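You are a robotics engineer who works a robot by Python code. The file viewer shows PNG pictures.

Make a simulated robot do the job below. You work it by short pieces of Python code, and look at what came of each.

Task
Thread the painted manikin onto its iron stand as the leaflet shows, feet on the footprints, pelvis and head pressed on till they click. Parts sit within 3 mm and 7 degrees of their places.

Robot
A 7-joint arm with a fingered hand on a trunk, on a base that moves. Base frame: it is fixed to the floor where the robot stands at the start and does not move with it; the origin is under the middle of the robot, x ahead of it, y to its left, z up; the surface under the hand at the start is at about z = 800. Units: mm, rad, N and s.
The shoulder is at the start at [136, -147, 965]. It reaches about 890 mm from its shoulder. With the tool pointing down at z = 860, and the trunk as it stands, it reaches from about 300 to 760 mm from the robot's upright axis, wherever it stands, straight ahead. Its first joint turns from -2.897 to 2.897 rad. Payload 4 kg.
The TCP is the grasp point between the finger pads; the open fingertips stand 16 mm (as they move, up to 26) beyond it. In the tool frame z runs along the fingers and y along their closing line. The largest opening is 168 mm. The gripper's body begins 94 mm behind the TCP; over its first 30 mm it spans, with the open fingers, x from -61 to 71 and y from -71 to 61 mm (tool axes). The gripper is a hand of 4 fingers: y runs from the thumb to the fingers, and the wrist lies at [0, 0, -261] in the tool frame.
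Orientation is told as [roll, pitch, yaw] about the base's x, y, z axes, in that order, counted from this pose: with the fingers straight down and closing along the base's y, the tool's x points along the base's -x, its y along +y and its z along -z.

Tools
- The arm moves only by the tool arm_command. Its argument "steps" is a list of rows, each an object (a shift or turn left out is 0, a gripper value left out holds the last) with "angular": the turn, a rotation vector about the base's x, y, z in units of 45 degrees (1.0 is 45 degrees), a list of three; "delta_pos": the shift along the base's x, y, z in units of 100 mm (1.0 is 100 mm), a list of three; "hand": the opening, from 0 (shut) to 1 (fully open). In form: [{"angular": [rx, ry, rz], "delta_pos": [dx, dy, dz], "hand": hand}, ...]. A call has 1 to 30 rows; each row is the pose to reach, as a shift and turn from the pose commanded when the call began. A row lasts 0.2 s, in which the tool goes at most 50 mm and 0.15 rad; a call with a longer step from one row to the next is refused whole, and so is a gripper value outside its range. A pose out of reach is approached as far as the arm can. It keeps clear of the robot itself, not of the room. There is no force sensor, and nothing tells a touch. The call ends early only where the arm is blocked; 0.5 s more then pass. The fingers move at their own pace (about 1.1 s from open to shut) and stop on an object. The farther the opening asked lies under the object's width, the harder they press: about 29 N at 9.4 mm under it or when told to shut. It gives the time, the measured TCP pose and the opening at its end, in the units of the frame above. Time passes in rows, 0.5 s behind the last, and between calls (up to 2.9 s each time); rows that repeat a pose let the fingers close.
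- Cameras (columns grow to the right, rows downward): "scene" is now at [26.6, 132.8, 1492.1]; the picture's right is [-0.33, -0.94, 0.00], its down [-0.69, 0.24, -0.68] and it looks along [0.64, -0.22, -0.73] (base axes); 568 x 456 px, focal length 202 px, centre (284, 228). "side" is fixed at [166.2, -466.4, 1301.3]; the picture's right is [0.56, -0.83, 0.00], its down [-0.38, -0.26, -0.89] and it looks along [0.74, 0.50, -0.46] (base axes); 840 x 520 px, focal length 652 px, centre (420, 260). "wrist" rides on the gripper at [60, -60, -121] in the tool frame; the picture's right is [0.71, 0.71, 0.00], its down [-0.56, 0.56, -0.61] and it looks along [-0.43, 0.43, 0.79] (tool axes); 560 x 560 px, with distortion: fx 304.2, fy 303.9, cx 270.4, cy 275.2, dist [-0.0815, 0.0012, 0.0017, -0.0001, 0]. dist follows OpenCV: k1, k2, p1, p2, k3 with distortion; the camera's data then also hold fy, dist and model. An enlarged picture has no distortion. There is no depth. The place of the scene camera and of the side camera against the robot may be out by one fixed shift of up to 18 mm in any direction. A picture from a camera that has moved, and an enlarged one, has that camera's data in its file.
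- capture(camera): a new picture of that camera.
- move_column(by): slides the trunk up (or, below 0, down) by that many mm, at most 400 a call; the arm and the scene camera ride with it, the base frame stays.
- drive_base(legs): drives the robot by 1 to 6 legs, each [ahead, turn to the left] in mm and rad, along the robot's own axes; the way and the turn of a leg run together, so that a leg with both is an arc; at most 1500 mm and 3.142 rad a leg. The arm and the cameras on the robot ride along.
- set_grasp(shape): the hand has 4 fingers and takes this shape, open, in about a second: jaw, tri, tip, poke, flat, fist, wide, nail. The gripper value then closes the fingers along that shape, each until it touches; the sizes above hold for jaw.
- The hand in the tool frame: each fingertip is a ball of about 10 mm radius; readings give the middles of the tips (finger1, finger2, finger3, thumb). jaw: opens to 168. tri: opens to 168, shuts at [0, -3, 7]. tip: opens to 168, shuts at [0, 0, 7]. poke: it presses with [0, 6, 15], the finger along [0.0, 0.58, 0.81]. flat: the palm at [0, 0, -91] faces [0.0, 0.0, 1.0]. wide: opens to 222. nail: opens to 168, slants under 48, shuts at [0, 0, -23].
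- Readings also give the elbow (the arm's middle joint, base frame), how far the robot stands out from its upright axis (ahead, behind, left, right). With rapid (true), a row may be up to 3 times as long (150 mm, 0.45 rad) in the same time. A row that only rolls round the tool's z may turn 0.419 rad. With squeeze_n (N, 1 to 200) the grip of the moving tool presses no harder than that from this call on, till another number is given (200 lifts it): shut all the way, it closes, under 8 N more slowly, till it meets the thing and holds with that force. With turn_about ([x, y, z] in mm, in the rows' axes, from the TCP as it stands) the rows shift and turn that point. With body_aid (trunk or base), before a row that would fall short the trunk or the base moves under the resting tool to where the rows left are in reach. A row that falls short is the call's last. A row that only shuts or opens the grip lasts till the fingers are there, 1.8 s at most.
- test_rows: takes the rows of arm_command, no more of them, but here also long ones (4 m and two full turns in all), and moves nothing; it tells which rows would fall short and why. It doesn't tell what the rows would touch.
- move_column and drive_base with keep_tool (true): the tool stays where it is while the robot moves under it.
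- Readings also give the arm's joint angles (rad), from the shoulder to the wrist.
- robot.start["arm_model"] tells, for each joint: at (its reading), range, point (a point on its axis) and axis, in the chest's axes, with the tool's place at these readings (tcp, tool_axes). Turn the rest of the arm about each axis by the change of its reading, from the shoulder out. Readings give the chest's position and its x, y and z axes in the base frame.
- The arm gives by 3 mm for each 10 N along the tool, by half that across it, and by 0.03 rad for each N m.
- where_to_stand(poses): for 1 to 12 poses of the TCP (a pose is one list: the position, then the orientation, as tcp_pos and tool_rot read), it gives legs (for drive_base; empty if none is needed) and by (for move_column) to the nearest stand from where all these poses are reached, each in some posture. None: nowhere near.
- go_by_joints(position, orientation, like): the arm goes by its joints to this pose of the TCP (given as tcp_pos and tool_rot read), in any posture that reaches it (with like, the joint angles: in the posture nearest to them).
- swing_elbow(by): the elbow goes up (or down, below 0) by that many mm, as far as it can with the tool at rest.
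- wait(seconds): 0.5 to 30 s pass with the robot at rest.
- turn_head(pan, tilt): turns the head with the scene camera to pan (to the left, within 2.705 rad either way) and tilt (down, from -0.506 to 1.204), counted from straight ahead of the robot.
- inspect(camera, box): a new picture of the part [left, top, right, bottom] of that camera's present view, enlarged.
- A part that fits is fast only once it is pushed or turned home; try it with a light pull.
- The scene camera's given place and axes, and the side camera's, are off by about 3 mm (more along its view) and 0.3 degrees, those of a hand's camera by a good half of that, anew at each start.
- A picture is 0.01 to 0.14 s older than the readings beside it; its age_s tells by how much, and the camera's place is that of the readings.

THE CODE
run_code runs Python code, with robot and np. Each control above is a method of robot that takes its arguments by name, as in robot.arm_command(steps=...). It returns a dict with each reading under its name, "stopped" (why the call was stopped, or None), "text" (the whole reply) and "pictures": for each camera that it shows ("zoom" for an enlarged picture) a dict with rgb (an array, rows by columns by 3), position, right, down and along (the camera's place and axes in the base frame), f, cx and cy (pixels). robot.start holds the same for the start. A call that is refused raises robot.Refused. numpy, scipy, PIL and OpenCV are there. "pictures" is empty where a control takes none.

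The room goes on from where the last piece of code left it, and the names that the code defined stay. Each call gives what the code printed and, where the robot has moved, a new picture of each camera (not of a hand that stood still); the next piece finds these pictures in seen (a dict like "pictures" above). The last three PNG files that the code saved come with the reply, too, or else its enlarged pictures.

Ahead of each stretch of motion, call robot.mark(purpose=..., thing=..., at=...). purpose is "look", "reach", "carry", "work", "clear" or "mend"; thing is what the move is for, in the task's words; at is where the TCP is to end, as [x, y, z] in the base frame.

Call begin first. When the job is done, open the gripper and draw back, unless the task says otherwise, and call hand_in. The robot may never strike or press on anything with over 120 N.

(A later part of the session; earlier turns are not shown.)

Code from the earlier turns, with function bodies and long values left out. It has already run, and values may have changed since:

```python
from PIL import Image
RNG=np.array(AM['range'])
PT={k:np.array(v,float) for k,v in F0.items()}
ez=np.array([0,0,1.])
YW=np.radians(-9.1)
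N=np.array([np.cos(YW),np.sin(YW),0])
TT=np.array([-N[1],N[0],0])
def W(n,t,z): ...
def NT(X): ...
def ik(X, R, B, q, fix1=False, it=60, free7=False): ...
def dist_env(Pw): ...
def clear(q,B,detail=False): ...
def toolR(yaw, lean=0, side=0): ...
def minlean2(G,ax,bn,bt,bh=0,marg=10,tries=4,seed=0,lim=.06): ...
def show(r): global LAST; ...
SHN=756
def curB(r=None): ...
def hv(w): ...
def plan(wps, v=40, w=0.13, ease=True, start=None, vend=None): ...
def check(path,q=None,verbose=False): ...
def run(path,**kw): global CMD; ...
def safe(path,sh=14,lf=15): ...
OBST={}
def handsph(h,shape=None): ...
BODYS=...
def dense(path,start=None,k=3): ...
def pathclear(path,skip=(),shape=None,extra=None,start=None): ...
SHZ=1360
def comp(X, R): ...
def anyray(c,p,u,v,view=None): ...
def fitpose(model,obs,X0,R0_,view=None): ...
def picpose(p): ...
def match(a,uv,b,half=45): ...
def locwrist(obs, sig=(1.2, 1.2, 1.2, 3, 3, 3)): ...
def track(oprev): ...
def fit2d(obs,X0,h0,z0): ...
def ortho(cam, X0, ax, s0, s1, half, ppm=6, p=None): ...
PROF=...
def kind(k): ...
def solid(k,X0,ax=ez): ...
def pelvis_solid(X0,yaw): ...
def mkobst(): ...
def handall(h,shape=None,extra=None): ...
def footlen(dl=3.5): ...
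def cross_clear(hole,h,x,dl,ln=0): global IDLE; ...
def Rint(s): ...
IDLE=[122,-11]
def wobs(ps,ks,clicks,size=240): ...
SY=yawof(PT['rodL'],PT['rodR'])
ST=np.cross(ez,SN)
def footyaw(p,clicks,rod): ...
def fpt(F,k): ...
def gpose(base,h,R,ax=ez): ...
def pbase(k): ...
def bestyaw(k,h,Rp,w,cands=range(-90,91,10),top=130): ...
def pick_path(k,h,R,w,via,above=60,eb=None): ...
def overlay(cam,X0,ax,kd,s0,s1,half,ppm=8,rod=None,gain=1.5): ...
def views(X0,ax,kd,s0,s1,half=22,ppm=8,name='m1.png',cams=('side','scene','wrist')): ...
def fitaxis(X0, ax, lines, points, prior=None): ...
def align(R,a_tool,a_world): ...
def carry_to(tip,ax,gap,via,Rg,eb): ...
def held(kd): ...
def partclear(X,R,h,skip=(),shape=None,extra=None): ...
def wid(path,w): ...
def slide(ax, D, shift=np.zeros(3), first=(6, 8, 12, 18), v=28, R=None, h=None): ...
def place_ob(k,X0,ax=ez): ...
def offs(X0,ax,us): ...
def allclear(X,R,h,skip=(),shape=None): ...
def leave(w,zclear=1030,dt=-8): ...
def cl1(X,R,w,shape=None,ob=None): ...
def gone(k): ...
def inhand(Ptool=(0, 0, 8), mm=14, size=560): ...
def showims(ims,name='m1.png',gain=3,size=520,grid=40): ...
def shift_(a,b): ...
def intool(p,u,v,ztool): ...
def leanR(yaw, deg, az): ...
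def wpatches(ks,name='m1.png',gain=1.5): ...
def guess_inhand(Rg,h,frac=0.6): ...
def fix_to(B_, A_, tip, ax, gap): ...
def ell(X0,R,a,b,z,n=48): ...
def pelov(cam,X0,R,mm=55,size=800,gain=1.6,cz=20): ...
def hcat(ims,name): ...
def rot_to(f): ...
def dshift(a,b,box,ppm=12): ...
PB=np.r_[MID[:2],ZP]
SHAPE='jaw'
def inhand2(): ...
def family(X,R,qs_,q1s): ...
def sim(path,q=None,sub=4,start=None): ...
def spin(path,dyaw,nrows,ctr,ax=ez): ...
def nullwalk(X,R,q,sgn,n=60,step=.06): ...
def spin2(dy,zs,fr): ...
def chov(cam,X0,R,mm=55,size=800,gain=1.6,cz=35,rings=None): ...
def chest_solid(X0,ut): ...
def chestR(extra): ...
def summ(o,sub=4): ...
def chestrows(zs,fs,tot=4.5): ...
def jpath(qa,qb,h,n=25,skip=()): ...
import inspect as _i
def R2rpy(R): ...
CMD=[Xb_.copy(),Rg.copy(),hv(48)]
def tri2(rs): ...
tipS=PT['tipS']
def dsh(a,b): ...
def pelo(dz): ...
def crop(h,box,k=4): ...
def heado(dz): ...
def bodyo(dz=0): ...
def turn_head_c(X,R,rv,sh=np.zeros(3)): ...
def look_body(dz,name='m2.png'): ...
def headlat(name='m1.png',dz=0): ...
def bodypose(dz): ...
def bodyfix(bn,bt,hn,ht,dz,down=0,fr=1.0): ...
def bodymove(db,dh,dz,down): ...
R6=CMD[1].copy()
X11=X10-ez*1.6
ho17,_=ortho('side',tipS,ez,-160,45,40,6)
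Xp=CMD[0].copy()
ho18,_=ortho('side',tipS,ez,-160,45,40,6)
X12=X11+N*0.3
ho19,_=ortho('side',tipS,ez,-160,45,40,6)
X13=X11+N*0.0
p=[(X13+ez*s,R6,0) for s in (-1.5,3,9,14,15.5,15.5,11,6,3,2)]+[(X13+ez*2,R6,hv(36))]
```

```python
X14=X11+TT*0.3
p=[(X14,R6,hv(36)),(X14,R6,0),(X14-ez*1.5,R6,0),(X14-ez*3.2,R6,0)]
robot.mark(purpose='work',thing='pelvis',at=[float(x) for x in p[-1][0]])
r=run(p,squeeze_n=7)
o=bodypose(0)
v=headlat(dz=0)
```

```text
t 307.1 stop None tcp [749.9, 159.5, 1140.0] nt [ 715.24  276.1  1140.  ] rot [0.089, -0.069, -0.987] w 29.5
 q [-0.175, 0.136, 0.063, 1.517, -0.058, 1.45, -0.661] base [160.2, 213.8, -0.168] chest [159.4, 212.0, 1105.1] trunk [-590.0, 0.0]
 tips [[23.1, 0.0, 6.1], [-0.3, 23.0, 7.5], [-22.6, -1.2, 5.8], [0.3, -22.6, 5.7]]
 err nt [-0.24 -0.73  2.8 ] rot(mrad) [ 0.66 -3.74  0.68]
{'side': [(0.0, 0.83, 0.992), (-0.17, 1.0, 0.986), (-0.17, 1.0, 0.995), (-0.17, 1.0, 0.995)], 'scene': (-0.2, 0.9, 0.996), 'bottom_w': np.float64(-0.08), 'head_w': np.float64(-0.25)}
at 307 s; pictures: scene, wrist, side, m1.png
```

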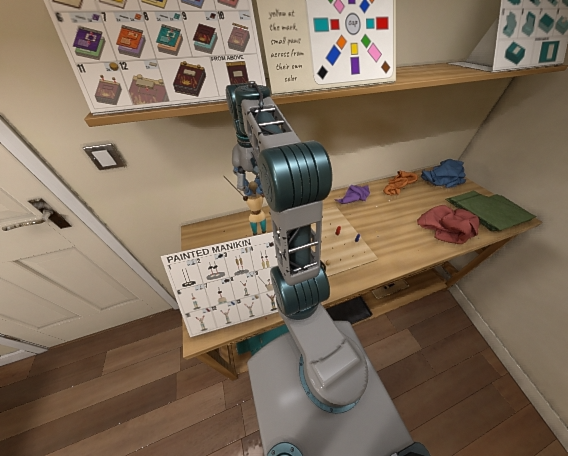

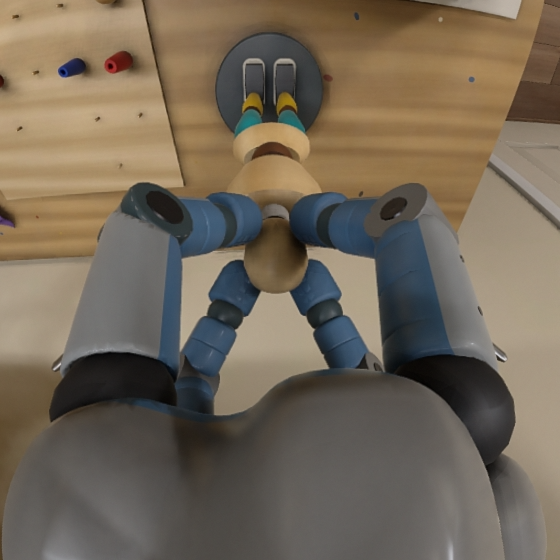

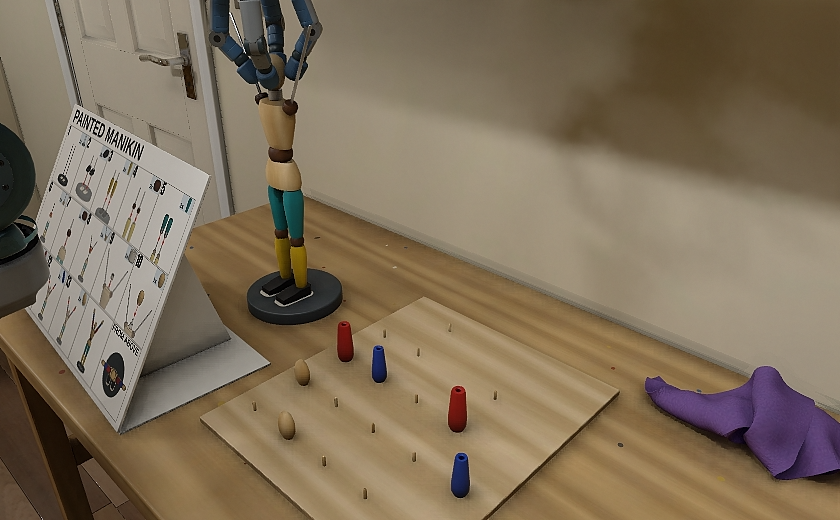

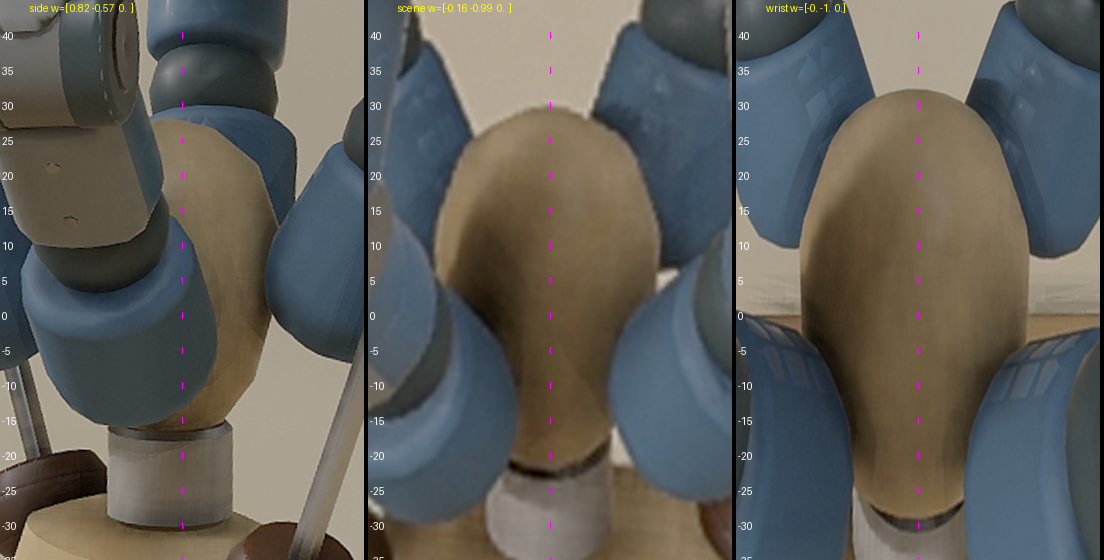

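```python
r=run([(X14-ez*4.2,R6,0)],squeeze_n=8)
o=bodypose(0)
```

```text
t 307.7 stop None tcp [749.5, 158.9, 1136.7] nt [ 714.94  275.44 1136.7 ] rot [0.092, -0.068, -0.988] w 29.9
 q [-0.173, 0.136, 0.061, 1.524, -0.059, 1.443, -0.661] base [160.2, 213.8, -0.168] chest [159.3, 211.9, 1105.1] trunk [-590.0, 0.0]
 tips [[23.1, 0.0, 6.1], [-0.3, 23.0, 7.5], [-22.6, -1.2, 5.8], [0.3, -22.6, 5.7]]
 err nt [-0.54 -1.39  0.5 ] rot(mrad) [ 3.42 -5.27 -0.12]
{'side': [(0.0, 0.0, 0.998), (0.0, 0.0, 0.998), (-0.17, 0.0, 0.997), (-0.17, 0.0, 0.996)], 'scene': (0.1, 0.0, 0.998), 'bottom_w': np.float64(-0.01), 'head_w': np.float64(-0.27)}
at 308 s; pictures: scene, wrist, side, 1590_zoom.png, 1591_zoom.png, 1592_zoom.png
```

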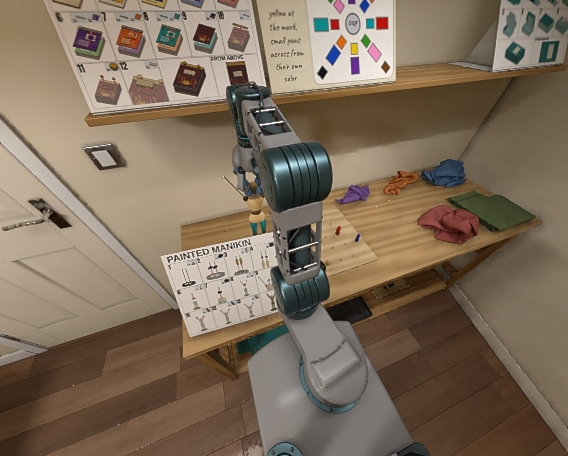

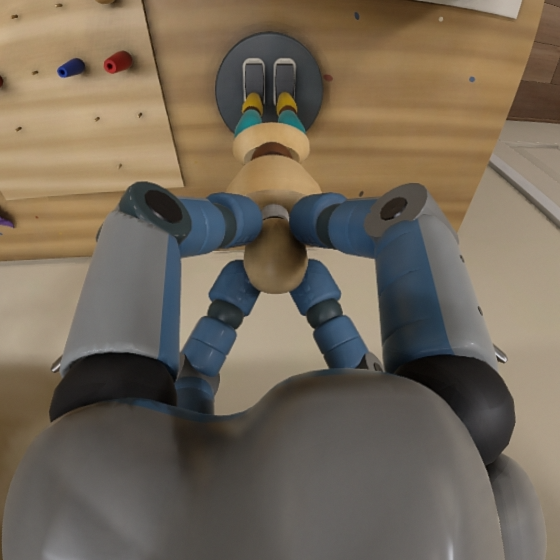

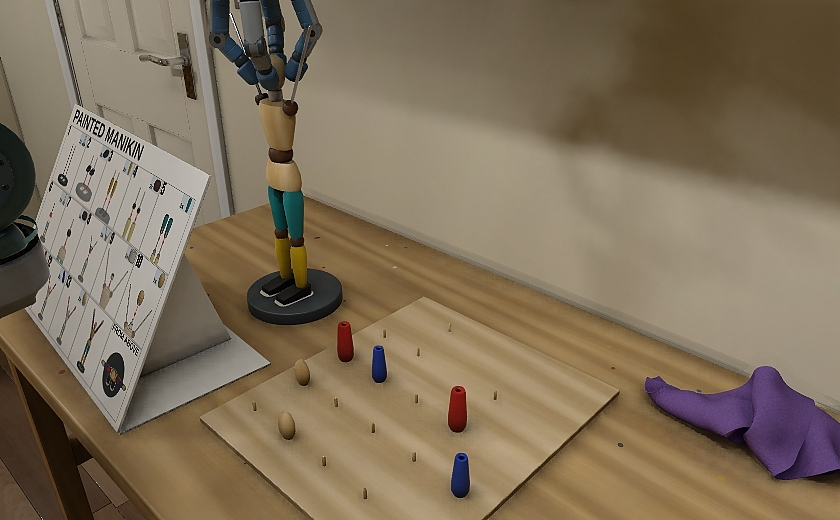

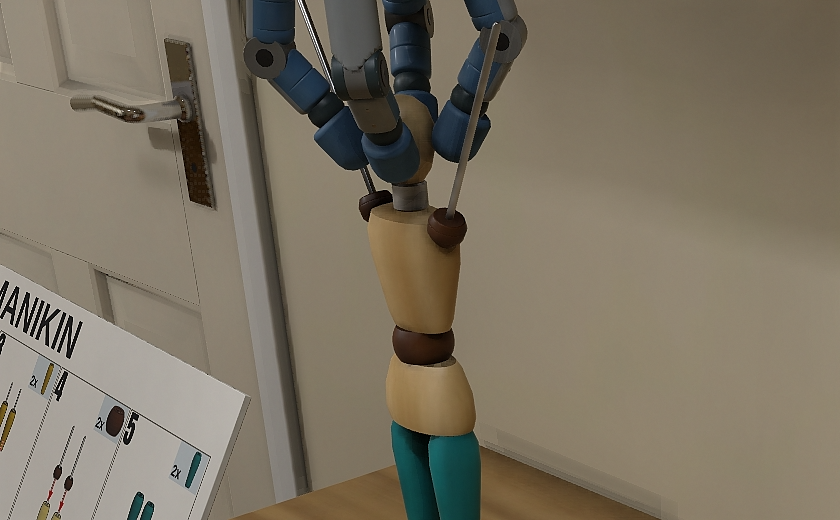

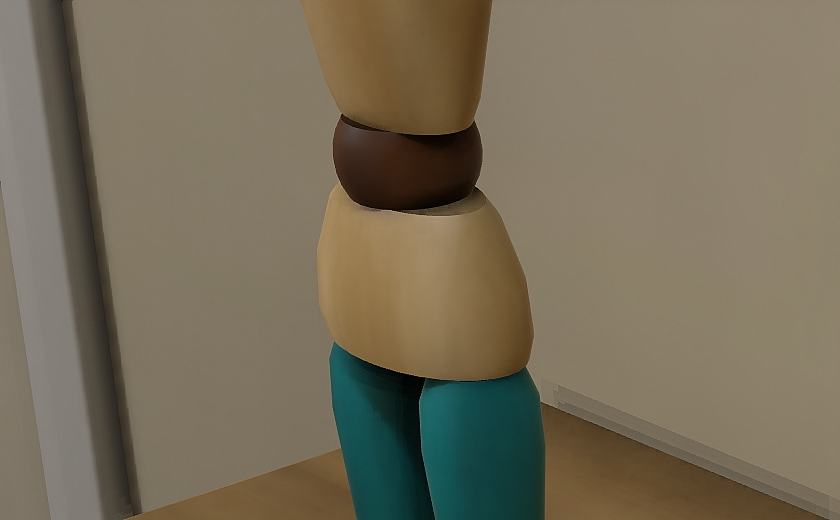

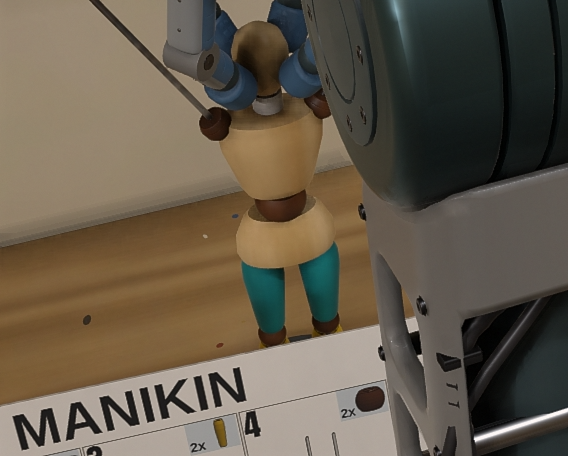

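```python
robot.mark(purpose='clear',thing='head',at=[float(x) for x in CMD[0]])
r=run([(CMD[0],R6,hv(44))])
o=bodypose(0)
ho20,_=ortho('side',tipS,ez,-160,45,40,6)
print('chin',dshift(ho17,ho20,(235,330,290,400),6))
v=headlat(dz=0)
```

```text
t 309.1 stop None tcp [751.1, 159.7, 1136.1] nt [ 716.39  276.48 1136.1 ] rot [0.088, -0.069, -0.986] w 42.9
 q [-0.175, 0.138, 0.061, 1.525, -0.056, 1.442, -0.665] base [160.2, 213.8, -0.168] chest [159.5, 211.9, 1105.0] trunk [-590.0, 0.0]
 tips [[31.1, 0.3, 7.4], [0.6, 31.8, 6.6], [-30.7, 0.4, 6.5], [-0.3, -30.8, 7.3]]
 err nt [ 0.91 -0.34 -0.1 ] rot(mrad) [-0.01 -3.01  1.61]
{'side': [(0.0, 0.0, 0.998), (0.0, 0.0, 0.998), (0.0, 0.0, 0.997), (-0.17, 0.0, 0.996)], 'scene': (0.1, -0.1, 0.999), 'bottom_w': np.float64(0.04), 'head_w': np.float64(-0.23)}
chin (0.0, 0.0, 0.937)
at 309 s; pictures: scene, wrist, side, m1.png
```

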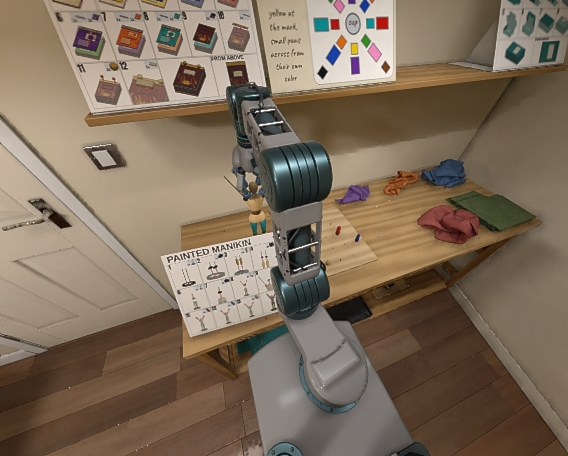

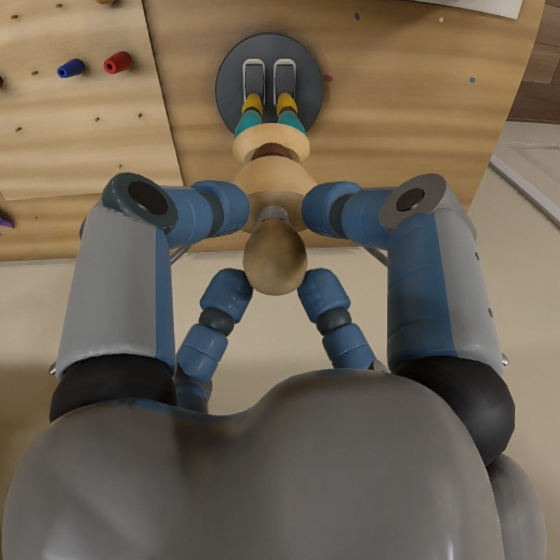

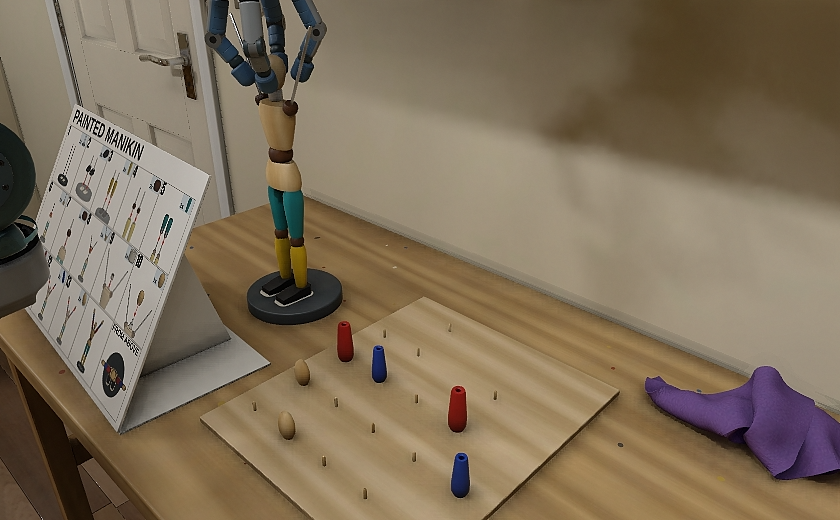

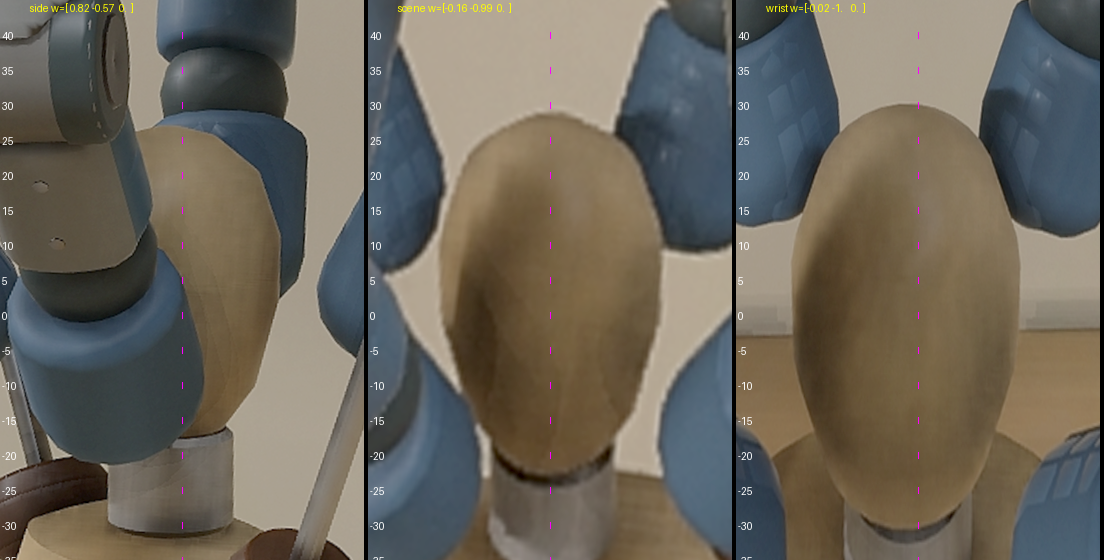

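```python
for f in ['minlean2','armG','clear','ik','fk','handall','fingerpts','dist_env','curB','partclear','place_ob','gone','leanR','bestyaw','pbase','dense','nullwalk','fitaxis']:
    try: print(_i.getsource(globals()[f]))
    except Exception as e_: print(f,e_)
print(IDLE,SHAPE,{k_:PROF[k_] for k_ in ('red','blue','hand')})
print([(j['range']) for j in robot.start['arm_model']['joints']] if 'joints' in robot.start['arm_model'] else robot.start['arm_model'].keys())
print(NT(np.r_[curB()[:2],0]),curB())
```

```text
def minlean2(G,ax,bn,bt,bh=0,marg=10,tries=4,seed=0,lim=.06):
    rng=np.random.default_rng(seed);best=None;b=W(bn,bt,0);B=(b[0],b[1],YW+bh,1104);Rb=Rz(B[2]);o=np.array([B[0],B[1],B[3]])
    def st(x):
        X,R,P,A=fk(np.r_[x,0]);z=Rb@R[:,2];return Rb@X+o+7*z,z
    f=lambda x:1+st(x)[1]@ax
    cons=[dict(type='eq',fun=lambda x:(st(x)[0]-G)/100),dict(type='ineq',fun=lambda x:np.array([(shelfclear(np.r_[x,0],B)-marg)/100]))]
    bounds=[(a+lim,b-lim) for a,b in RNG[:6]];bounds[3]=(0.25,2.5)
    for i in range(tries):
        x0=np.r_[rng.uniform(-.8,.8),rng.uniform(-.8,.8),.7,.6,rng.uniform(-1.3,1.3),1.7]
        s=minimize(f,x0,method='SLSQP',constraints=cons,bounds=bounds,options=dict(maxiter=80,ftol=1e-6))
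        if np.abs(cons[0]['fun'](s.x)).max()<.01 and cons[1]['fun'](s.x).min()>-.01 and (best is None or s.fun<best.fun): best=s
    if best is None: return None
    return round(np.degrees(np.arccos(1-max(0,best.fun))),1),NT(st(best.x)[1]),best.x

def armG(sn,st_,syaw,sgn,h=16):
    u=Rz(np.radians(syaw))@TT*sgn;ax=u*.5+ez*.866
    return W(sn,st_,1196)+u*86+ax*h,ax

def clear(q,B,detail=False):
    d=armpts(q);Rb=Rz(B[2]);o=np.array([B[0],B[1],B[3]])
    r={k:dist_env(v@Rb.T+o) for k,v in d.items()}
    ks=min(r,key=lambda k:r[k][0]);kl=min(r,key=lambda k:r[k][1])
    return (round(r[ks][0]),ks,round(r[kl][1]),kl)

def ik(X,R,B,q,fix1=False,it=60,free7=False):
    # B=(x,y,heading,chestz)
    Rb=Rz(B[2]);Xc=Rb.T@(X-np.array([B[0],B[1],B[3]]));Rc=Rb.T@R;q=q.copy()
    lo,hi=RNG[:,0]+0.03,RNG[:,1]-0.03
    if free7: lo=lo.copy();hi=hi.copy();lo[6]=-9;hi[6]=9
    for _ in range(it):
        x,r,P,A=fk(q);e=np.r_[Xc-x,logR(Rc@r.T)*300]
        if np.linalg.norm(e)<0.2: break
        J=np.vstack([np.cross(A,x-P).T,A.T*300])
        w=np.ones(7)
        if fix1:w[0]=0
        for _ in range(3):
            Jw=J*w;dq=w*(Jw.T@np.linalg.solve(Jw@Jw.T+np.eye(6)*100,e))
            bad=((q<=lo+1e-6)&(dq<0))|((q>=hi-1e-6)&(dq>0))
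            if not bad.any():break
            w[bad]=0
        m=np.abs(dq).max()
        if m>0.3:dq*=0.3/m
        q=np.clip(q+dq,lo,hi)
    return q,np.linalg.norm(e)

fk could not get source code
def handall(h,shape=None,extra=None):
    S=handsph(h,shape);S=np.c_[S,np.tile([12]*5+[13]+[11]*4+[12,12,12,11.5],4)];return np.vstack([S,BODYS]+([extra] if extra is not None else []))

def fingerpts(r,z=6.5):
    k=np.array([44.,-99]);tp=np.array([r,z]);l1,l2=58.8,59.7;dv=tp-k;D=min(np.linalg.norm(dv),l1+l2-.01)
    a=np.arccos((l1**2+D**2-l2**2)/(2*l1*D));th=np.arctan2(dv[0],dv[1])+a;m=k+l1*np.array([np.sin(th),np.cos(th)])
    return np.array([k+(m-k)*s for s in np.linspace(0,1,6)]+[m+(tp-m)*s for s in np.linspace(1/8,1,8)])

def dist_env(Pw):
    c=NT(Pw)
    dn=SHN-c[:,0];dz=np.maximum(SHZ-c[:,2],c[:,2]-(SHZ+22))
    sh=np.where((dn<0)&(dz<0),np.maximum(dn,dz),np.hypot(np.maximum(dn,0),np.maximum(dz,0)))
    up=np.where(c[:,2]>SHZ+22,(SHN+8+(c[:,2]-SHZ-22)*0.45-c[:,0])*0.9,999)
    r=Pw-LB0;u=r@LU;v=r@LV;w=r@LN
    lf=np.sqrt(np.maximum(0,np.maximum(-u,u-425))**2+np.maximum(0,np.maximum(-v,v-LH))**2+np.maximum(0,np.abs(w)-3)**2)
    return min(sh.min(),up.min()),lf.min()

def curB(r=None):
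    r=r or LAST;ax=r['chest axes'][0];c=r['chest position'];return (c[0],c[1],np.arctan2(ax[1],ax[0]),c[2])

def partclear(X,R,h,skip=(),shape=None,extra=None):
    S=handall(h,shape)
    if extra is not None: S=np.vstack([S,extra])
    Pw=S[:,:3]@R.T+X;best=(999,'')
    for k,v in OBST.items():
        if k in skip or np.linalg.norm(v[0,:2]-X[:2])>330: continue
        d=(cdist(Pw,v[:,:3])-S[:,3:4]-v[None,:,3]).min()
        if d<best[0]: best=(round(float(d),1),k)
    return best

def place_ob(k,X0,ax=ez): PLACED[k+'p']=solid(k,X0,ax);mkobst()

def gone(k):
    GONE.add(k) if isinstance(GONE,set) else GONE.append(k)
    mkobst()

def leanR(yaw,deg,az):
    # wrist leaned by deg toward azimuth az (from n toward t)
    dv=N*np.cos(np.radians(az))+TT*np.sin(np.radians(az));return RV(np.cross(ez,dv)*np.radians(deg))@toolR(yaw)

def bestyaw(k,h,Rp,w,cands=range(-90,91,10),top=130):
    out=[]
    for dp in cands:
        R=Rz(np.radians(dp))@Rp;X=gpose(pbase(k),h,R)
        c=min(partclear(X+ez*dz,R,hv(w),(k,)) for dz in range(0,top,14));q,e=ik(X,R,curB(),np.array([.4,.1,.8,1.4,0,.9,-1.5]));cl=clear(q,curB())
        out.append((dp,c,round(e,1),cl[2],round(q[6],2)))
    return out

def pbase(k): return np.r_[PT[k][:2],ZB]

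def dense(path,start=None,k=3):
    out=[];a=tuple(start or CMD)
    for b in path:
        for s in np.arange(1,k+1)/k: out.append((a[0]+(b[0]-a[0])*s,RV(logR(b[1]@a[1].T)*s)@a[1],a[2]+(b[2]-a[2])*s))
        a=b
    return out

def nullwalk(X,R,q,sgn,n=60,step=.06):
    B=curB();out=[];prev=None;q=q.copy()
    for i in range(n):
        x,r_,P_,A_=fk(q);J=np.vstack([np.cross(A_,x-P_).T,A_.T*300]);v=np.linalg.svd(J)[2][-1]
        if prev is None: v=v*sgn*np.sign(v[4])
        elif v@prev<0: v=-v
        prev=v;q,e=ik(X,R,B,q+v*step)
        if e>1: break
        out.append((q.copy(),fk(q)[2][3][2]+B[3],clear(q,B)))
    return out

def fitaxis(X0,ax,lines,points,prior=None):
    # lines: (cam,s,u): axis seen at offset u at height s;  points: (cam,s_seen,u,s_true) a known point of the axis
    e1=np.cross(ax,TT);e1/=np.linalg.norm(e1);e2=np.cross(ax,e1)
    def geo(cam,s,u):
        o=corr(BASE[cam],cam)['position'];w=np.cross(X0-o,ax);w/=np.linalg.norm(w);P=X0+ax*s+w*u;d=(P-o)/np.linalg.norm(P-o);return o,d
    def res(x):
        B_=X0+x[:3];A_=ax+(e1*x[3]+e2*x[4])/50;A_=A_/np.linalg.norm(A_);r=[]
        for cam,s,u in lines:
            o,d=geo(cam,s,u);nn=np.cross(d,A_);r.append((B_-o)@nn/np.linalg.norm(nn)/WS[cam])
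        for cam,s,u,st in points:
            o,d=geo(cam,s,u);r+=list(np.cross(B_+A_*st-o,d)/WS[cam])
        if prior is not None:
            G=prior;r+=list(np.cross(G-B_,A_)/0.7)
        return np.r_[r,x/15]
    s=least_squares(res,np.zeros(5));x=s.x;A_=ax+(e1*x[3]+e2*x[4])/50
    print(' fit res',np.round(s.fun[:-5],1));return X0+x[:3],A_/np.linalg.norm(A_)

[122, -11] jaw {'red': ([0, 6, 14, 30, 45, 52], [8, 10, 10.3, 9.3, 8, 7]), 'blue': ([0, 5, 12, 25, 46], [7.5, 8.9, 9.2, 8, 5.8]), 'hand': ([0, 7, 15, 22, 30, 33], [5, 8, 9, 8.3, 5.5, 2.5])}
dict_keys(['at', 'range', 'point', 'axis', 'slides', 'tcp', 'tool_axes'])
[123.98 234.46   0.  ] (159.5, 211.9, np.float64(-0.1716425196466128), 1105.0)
at 309 s; pictures: none, as the robot has not moved
```

```python
print(RNG); print(LAST['text'][-900:]); print(SHN,SHZ,np.degrees(YW))
print(BODYS.shape,BODYS[:,:].round(0).tolist()[:30])
```

```text
[[-2.86  2.86]
 [-2.36  2.36]
 [-1.47  2.06]
 [ 0.03  2.57]
 [-1.47  1.47]
 [-2.01  2.01]
 [-3.    3.  ]]
time_s: 309.1
tcp_pos: [751.1, 159.7, 1136.1]
tool_rot: [0.088, -0.069, -0.986]
width: 42.9
shape: jaw
fingertips: [[31.1, 0.3, 7.4], [0.6, 31.8, 6.6], [-30.7, 0.4, 6.5], [-0.3, -30.8, 7.3]]
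joint angles: [-0.175, 0.138, 0.061, 1.525, -0.056, 1.442, -0.665]
elbow: [434.7, 196.9, 1364.3]
joints allow a turn about the tool's z of: [3.665, -2.269]
trunk travel left (down, up): [-590.0, 0.0]
robot x, y, heading: [160.2, 213.8, -0.168]
stands out: [651.0, 263.0, 267.0, 267.0]
chest position: [159.5, 211.9, 1105.0]
chest axes: [[0.9853, -0.1708, -0.0001], [0.1708, 0.9853, -0.0001], [0.0001, 0.0001, 1.0]]
head pan, tilt: [-0.335, 0.822]
756 1360 -9.1
(52, 4) [[-20.0, 30.0, -112.0, 21.0], [-32.0, 16.0, -112.0, 21.0], [-36.0, -2.0, -112.0, 21.0], [-30.0, -20.0, -112.0, 21.0], [-16.0, -32.0, -112.0, 21.0], [2.0, -36.0, -112.0, 21.0], [20.0, -30.0, -112.0, 21.0], [32.0, -16.0, -112.0, 21.0], [36.0, 2.0, -112.0, 21.0], [30.0, 20.0, -112.0, 21.0], [16.0, 32.0, -112.0, 21.0], [-2.0, 36.0, -112.0, 21.0], [-14.0, 22.0, -130.0, 21.0], [-23.0, 12.0, -130.0, 21.0], [-26.0, -2.0, -130.0, 21.0], [-22.0, -14.0, -130.0, 21.0], [-12.0, -23.0, -130.0, 21.0], [2.0, -26.0, -130.0, 21.0], [14.0, -22.0, -130.0, 21.0], [23.0, -12.0, -130.0, 21.0], [26.0, 2.0, -130.0, 21.0], [22.0, 14.0, -130.0, 21.0], [12.0, 23.0, -130.0, 21.0], [-2.0, 26.0, -130.0, 21.0], [-7.0, 10.0, -150.0, 22.0], [-11.0, 5.0, -150.0, 22.0], [-12.0, -1.0, -150.0, 22.0], [-10.0, -7.0, -150.0, 22.0], [-5.0, -11.0, -150.0, 22.0], [1.0, -12.0, -150.0, 22.0]]
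at 309 s; pictures: none, as the robot has not moved
```

```python
import time as _t
def rodax(sg,ang=29.0): return ST*sg*np.sin(np.radians(ang))+ez*np.cos(np.radians(ang))
def rodtip(sg): return PB*[1,1,0]+ST*sg*85.9+ez*1196.5
t0=_t.time()
for sg in (-1,1):
    for h_ in (22,30,38):
        G=rodtip(sg)+rodax(sg)*h_
        for (bn,bt,bh) in ((124,234.5,-0.012),):
            o=minlean2(G,rodax(sg),bn,bt,bh,marg=10,tries=4)
            print(sg,h_,(bn,bt,bh),None if o is None else (o[0],o[1].round(2),o[2].round(2)))
print(_t.time()-t0)
```

```text
-1 22 (124, 234.5, -0.012) (np.float64(12.9), array([ 0.17,  0.33, -0.93]), array([ 0.64, -0.72,  0.38,  0.79,  1.04,  1.95]))
-1 30 (124, 234.5, -0.012) (np.float64(13.7), array([ 0.19,  0.32, -0.93]), array([ 0.65, -0.72,  0.37,  0.77,  1.01,  1.95]))
-1 38 (124, 234.5, -0.012) (np.float64(14.6), array([ 0.2 ,  0.32, -0.93]), array([ 0.65, -0.72,  0.37,  0.76,  0.99,  1.95]))
1 22 (124, 234.5, -0.012) (np.float64(18.8), array([ 0.2 , -0.25, -0.95]), array([-0.67,  0.52,  0.42,  0.73, -0.86,  1.95]))
1 30 (124, 234.5, -0.012) (np.float64(19.9), array([ 0.24, -0.26, -0.94]), array([-0.71,  0.56,  0.42,  0.7 , -0.9 ,  1.95]))
1 38 (124, 234.5, -0.012) (np.float64(21.0), array([ 0.26, -0.25, -0.93]), array([-0.71,  0.55,  0.41,  0.69, -0.9 ,  1.95]))
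8.252782821655273
at 309 s; pictures: none, as the robot has not moved
```

```python
def toolfrom(u,a):
    # wrist direction u, reference axis a: the camera diagonal (+x,-y) points to the lean side
    u=u/np.linalg.norm(u);e=u-a*(u@a);e/=np.linalg.norm(e);d=e-u*(e@u);d/=np.linalg.norm(d);z=-u;s=np.cross(z,d)
    x=(d+s)/np.sqrt(2);y=np.cross(z,x);return np.c_[x,y,z]
Rt_=toolR(SY-45,8);print(np.abs(toolfrom(-Rt_[:,2],ez)-Rt_).max(),NT(Rt_@np.array([1,-1,0])/np.sqrt(2)))
ARM={}
for sg in (-1,1):
    for marg,lim in ((14,.10),(18,.13)):
        G=rodtip(sg)+rodax(sg)*36
        o=minlean2(G,rodax(sg),124,234.5,-0.012,marg=marg,tries=4,lim=lim)
        z=W(*o[1])-W(0,0,0);R_=toolfrom(-z,rodax(sg));X_=G-R_[:,2]*9
        best=None
        for q7 in (-2,-1,0,1,2):
            q,e=ik(X_,R_,curB(),np.r_[o[2],q7])
            if e<0.5 and (best is None or np.abs(q[:6]-o[2]).max()<best[1]): best=(q,np.abs(q[:6]-o[2]).max())
        q=best[0];print(sg,marg,o[0],o[1].round(2),q.round(2),clear(q,curB()),'fingers',round(dist_env(handsph(hv(20))@R_.T+X_)[0]-13))
        st_=(X_,R_,0);pp=[(X_-rodax(sg)*s,R_,0) for s in (10,20,30)];oo=sim(pp,q=q,start=st_);print('   stroke',[x[0] for x in oo[3::4]],oo[-1][3].round(2))
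        ARM[sg,marg]=(R_,q)
```

```text
0.03247796699370065 [-0.99  0.04 -0.14]
-1 14 16.0 [ 0.22  0.3  -0.93] [ 0.67 -0.76  0.35  0.78  1.03  1.91 -0.88] (14, 'hand', 113, 'l1') fingers 21
   stroke [17, 23, 27] [ 0.73 -0.9   0.39  0.81  1.27  1.85 -1.05]
-1 18 17.4 [ 0.26  0.3  -0.92] [ 0.77 -0.9   0.37  0.74  1.09  1.88 -0.97] (18, 'hand', 126, 'l1') fingers 23
   stroke [21, 26, 32] [ 0.84 -1.05  0.43  0.74  1.31  1.83 -1.13]
1 14 22.5 [ 0.28 -0.25 -0.93] [-0.9   0.82  0.47  0.6  -0.9   1.91 -0.61] (14, 'hand', 139, 'l1') fingers 18
   stroke [16, 22, 28] [-1.    1.01  0.5   0.64 -1.11  1.84 -0.48]
1 18 24.0 [ 0.31 -0.24 -0.92] [-1.    0.96  0.5   0.56 -0.93  1.89 -0.58] (18, 'hand', 151, 'l1') fingers 21
   stroke [20, 24, 31] [-1.1   1.14  0.55  0.57 -1.12  1.82 -0.46]
at 309 s; pictures: none, as the robot has not moved
```

```python
place_ob('head',W(715.9,275.8,1111.7))
print(list(OBST.keys()))
k='redR';hA=30.0;Rg=toolR(SY-45,12);Xg=gpose(pbase(k),hA,Rg);print(NT(Xg),allclear(Xg,Rg,hv(36),skip=(k,)))
n0,t0,z0=NT(CMD[0])
wps=[(W(n0-0.5,t0,z0+18),toolR(SY-45,9),hv(48)),(W(n0-3,t0,1178),toolR(SY-45,13),hv(50)),(W(680,270,1184),toolR(SY-45,15),hv(50)),(W(635,235,1172),toolR(SY-45,16),hv(46)),(W(622,110,1090),toolR(SY-45,14),hv(40)),(W(655,-70,940),Rg,hv(38)),(Xg+ez*62,Rg,hv(38))]
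p=plan(wps[:2],v=14,ease=False);p=p+plan(wps[2:],start=p[-1],v=42)
print(summ(sim(p)));check(p);pathclear(p);pathclear(p[:5]);pathclear(p[4:],start=p[3])
print([round(partclear(X,R,h)[0],1) for X,R,h in dense(p[:7])])
```

```text
['redL', 'redR', 'blueL', 'blueR', 'handL', 'handR', 'rodL', 'rodR', 'support', 'footLp', 'footRp', 'yelAp', 'yelBp', 'pegA', 'pegB', 'pegC', 'pegD', 'pegE', 'pegF', 'pegG', 'kneeAp', 'kneeBp', 'tealLp', 'tealRp', 'pelvisp', 'waistp', 'chestp', 'neckp', 'headp']
[659.4 -86.6 846.1] {}
shelf 32 brk err 0.2 maxstep 0.17 q5 [-0.24 0.08] q6max 1.45 qend [ 0.55  0.17  0.39  1.94 -0.17  0.64 -1.36]
rows 17 min shelf (38, 'brk') min leaflet (43, 'fing') max ik err 0.1 q end [ 0.56  0.15  0.39  1.94 -0.17  0.64 -1.35]
parts clear 4.6 headp [715, 277, 1141]
parts clear 4.6 headp [715, 277, 1141]
parts clear 20.6 headp [680, 268, 1182]
[4.6, 5.5, 6.4, 7.5, 9.1, 11.0, 13.1, 15.5, 18.3, 22.6, 21.9, 22.4, 20.6, 22.4, 27.7, 29.9, 33.1, 39.3, 42.5, 47.3, 46.3]
at 309 s; pictures: none, as the robot has not moved
```

```python
safe(p)
robot.mark(purpose='reach',thing='red upper arm',at=[float(x) for x in Xg])
r=run(p,squeeze_n=8)
o=bodypose(0)
ps,ks=wpatches(['redL','redR','blueL','blueR','handL','handR']+[x for x in PT if x.startswith('peg')]);print(ks)
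ZS2=robot.inspect(camera='scene',box=[210,150,300,240])['pictures']['zoom'];Image.fromarray(ZS2['rgb']).save('m2.png')
ZD2=robot.inspect(camera='side',box=[190,0,360,150])['pictures']['zoom'];Image.fromarray(np.clip(ZD2['rgb']*1.4,0,255).astype(np.uint8)).save('m3.png')
```

```text
rows 17 shelf 38 leaflet 43 ikerr 0.1 q [ 0.56  0.15  0.39  1.94 -0.17  0.64 -1.35]
t 312.9 stop None tcp [638.5, -190.1, 910.4] nt [660.53 -86.72 910.4 ] rot [0.159, -0.142, -0.993] w 37.6
 q [0.559, 0.159, 0.387, 1.937, -0.182, 0.654, -1.354] base [160.2, 213.8, -0.168] chest [159.5, 211.8, 1105.0] trunk [-590.0, 0.0]
 tips [[28.2, -0.1, 7.1], [-0.2, 27.7, 5.7], [-28.3, 0.0, 6.7], [-0.4, -29.0, 7.7]]
 err nt [ 1.13 -0.13  2.3 ] rot(mrad) [ 2.41 -3.32  2.4 ]
{'side': [(0.0, 0.0, 0.997), (0.0, 0.0, 0.997), (0.0, 0.0, 0.997), (0.0, 0.0, 0.983)], 'scene': (0.1, 0.0, 0.997), 'bottom_w': np.float64(0.0), 'head_w': np.float64(0.0)}
['redR', 'blueL', 'blueR', 'pegA', 'pegT', 'pegE', 'pegL']
at 313 s; pictures: scene, wrist, side, m1.png, m2.png, m3.png
```

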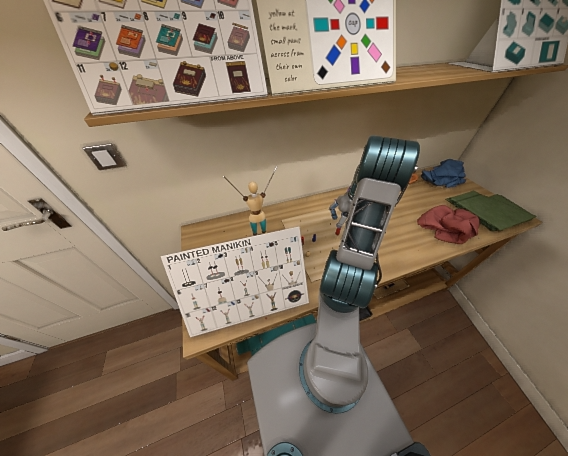

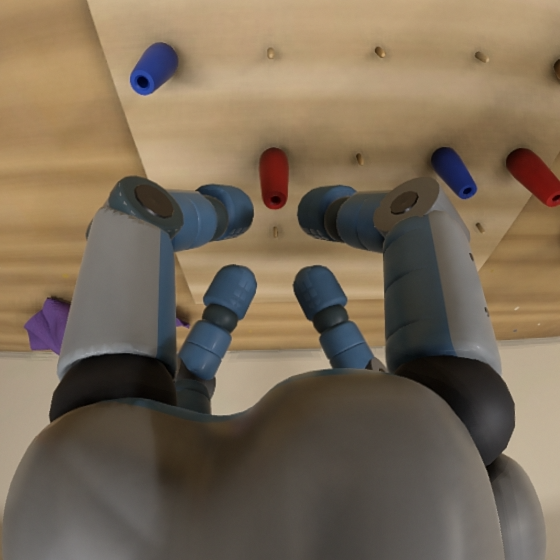

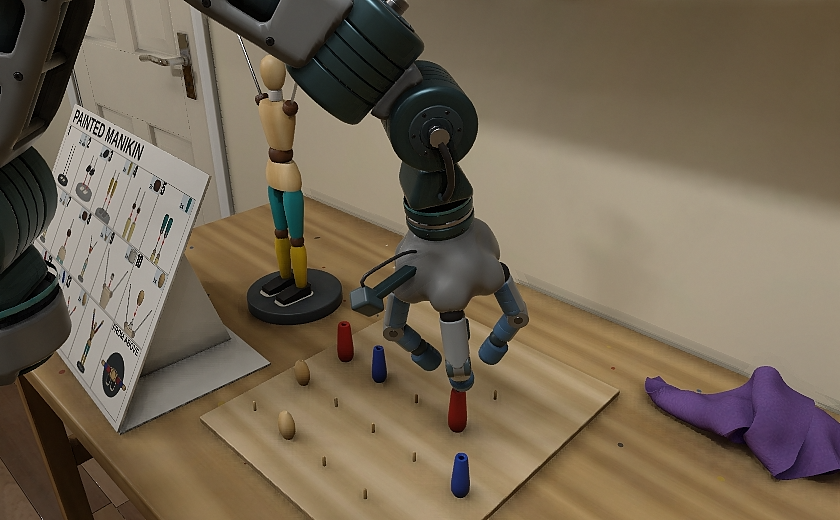

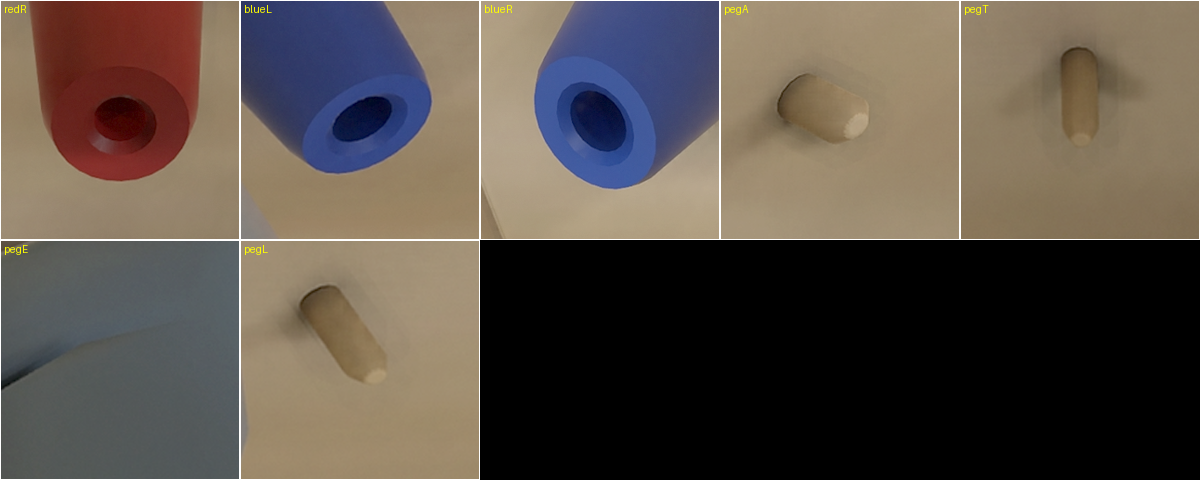

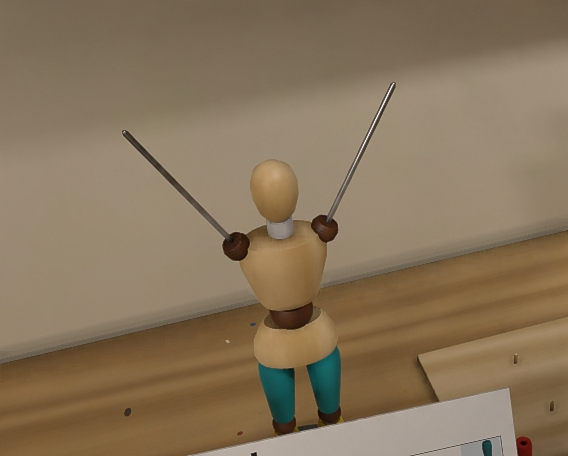

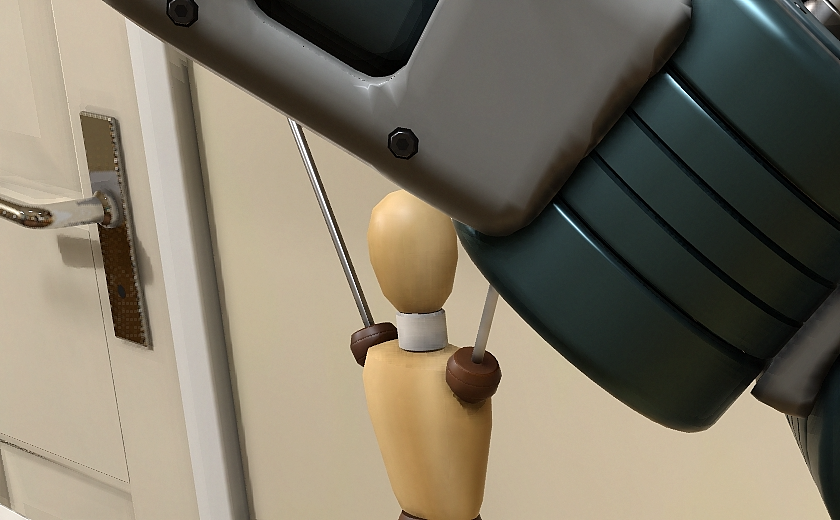

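```python
Xt,Rt,x,e=locwrist(wobs(ps,ks,{'redR':(121,123),'blueL':(367,123),'blueR':(595,122),'pegA':(856,125),'pegT':(1080,140),'pegL':(375,376)}))
d=Xt-CMD[0];print(x.round(2),e.round(2),'true-CMD',NT(d))
assert np.linalg.norm(d)<5
Xg1=Xg-d*0.8
p=plan([(Xg1+ez*28,Rg,hv(34)),(Xg1,Rg,hv(30))],v=28)
safe(p);assert pathclear(p,skip=(k,))>3;pathclear(p)
r=run(p)
ihA=inhand2()
z=robot.inspect(camera='wrist',box=[216,190,336,310])['pictures']['zoom'];Image.fromarray(np.clip(z['rgb']*1.4,0,255).astype(np.uint8)).save('m2.png')
v=views(pbase(k),ez,'red',-8,65,half=30,ppm=7,cams=('side','wrist'))
```

```text
[ 0.56 -0.08 -1.77 -0.66  4.1   0.23] [1.85 2.36 0.55 1.97 2.42 0.74] true-CMD [-0.02 -0.71  2.37]
rows 4 shelf 197 leaflet 99 ikerr 0.1 q [ 0.55  0.15  0.55  1.97 -0.15  0.46 -1.39]
parts clear 18.8 blueR [659, -86, 844]
parts clear 3.5 redR [659, -86, 844]
t 314.3 stop None tcp [637.0, -189.8, 843.3] nt [659.   -86.66 843.3 ] rot [0.159, -0.142, -0.993] w 32.1
 q [0.557, 0.155, 0.553, 1.963, -0.161, 0.461, -1.389] base [160.2, 213.8, -0.168] chest [159.5, 211.8, 1105.0] trunk [-590.0, 0.0]
 tips [[22.4, -0.5, 4.1], [1.1, 23.1, 5.3], [-20.2, 0.1, 5.1], [0.7, -23.8, 5.5]]
 err nt [-0.41 -0.64 -0.91] rot(mrad) [ 2.41 -3.32  2.4 ]
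at 314 s; pictures: scene, wrist, side, m2.png, m1.png
```

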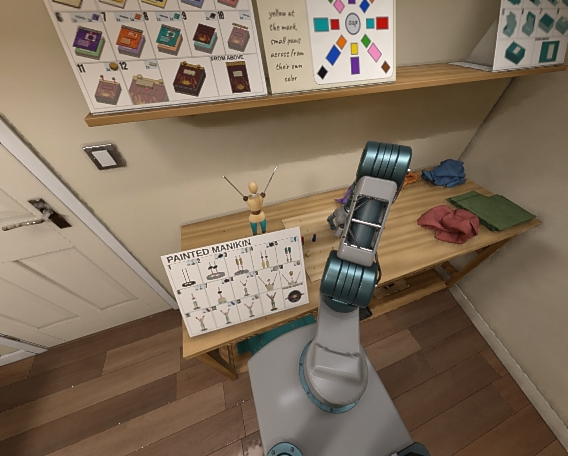

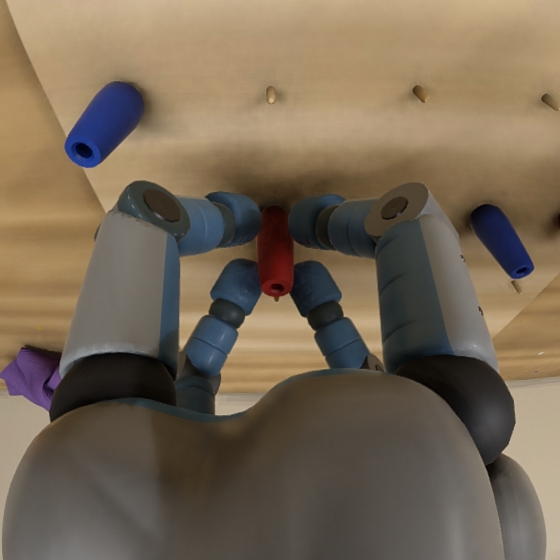

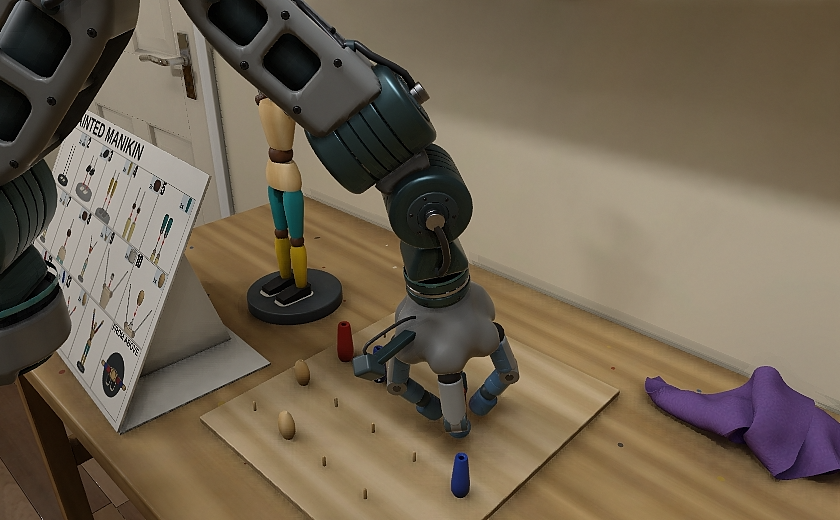

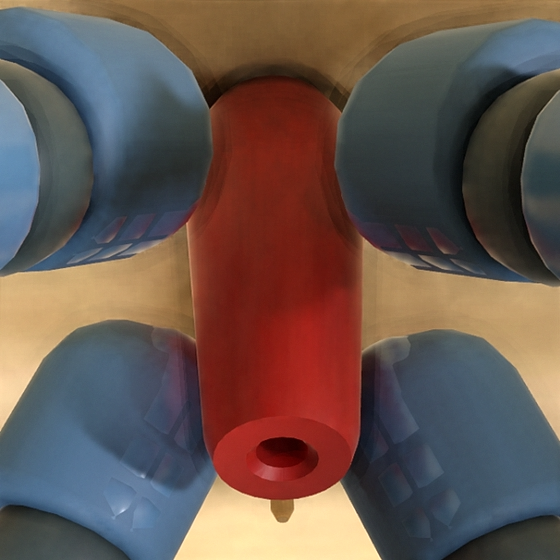

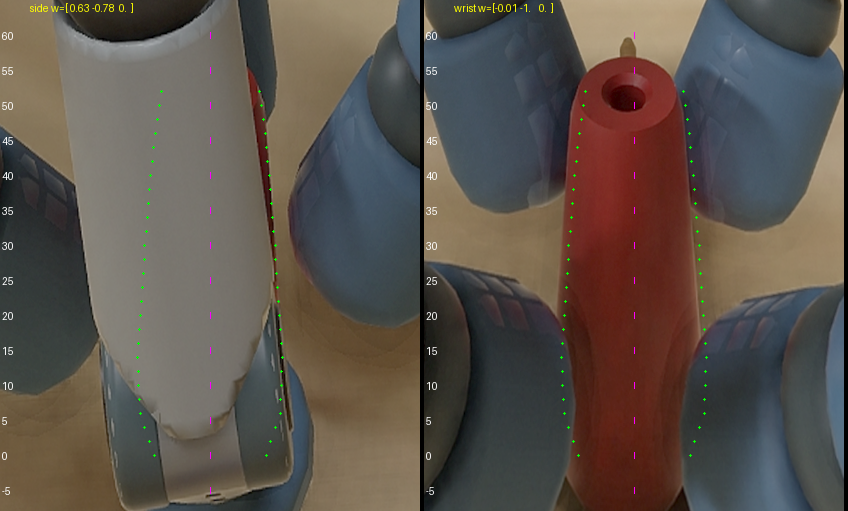

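```python
Xc_=CMD[0]+N*0.3+TT*0.5
r=run([(Xc_,Rg,0)],squeeze_n=2.5)
def wz(box=(216,190,336,310)): return robot.inspect(camera='wrist',box=list(box))['pictures']['zoom']
z1=wz()
robot.mark(purpose='carry',thing='red upper arm',at=[float(x) for x in rodtip(-1)+rodax(-1)*45])
r=run([(Xc_+ez*s,Rg,0) for s in (4,10,20,40,60)])
z2=wz()
def pair(zs,name='m2.png',gain=1.4):
    M=Image.new('RGB',(sum(z['rgb'].shape[1] for z in zs),max(z['rgb'].shape[0] for z in zs)));x=0
    for z in zs: M.paste(Image.fromarray(np.clip(z['rgb']*gain,0,255).astype(np.uint8)),(x,0));x+=z['rgb'].shape[1]
    M.save(name)
pair([z1,z2])
v=views(pbase(k)+ez*60,ez,'red',-8,65,half=30,ppm=7,cams=('side','wrist','scene'))
```

```text
t 315.5 stop None tcp [637.1, -189.8, 843.6] nt [659.1  -86.65 843.6 ] rot [0.159, -0.142, -0.993] w 16.6
 q [0.557, 0.155, 0.553, 1.963, -0.159, 0.463, -1.388] base [160.2, 213.8, -0.168] chest [159.5, 211.8, 1105.0] trunk [-590.0, 0.0]
 tips [[18.8, -0.9, 6.2], [-0.2, 18.2, 6.7], [-16.0, -0.4, 7.2], [-0.2, -17.1, 5.7]]
 err nt [-0.61 -1.12 -0.61] rot(mrad) [ 2.41 -3.32  2.4 ]
t 317.1 stop None tcp [635.0, -190.9, 903.5] nt [657.2  -88.07 903.5 ] rot [0.159, -0.142, -0.993] w 17.0
 q [0.562, 0.157, 0.398, 1.95, -0.178, 0.63, -1.363] base [160.2, 213.8, -0.168] chest [159.6, 211.7, 1105.0] trunk [-590.0, 0.0]
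 tips [[18.8, -0.9, 6.2], [-0.2, 18.2, 6.7], [-16.0, -0.4, 7.2], [-0.2, -17.1, 5.7]]
 err nt [-2.51 -2.54 -0.71] rot(mrad) [ 2.41 -3.32  2.4 ]
at 317 s; pictures: scene, wrist, side, m2.png, m1.png
```

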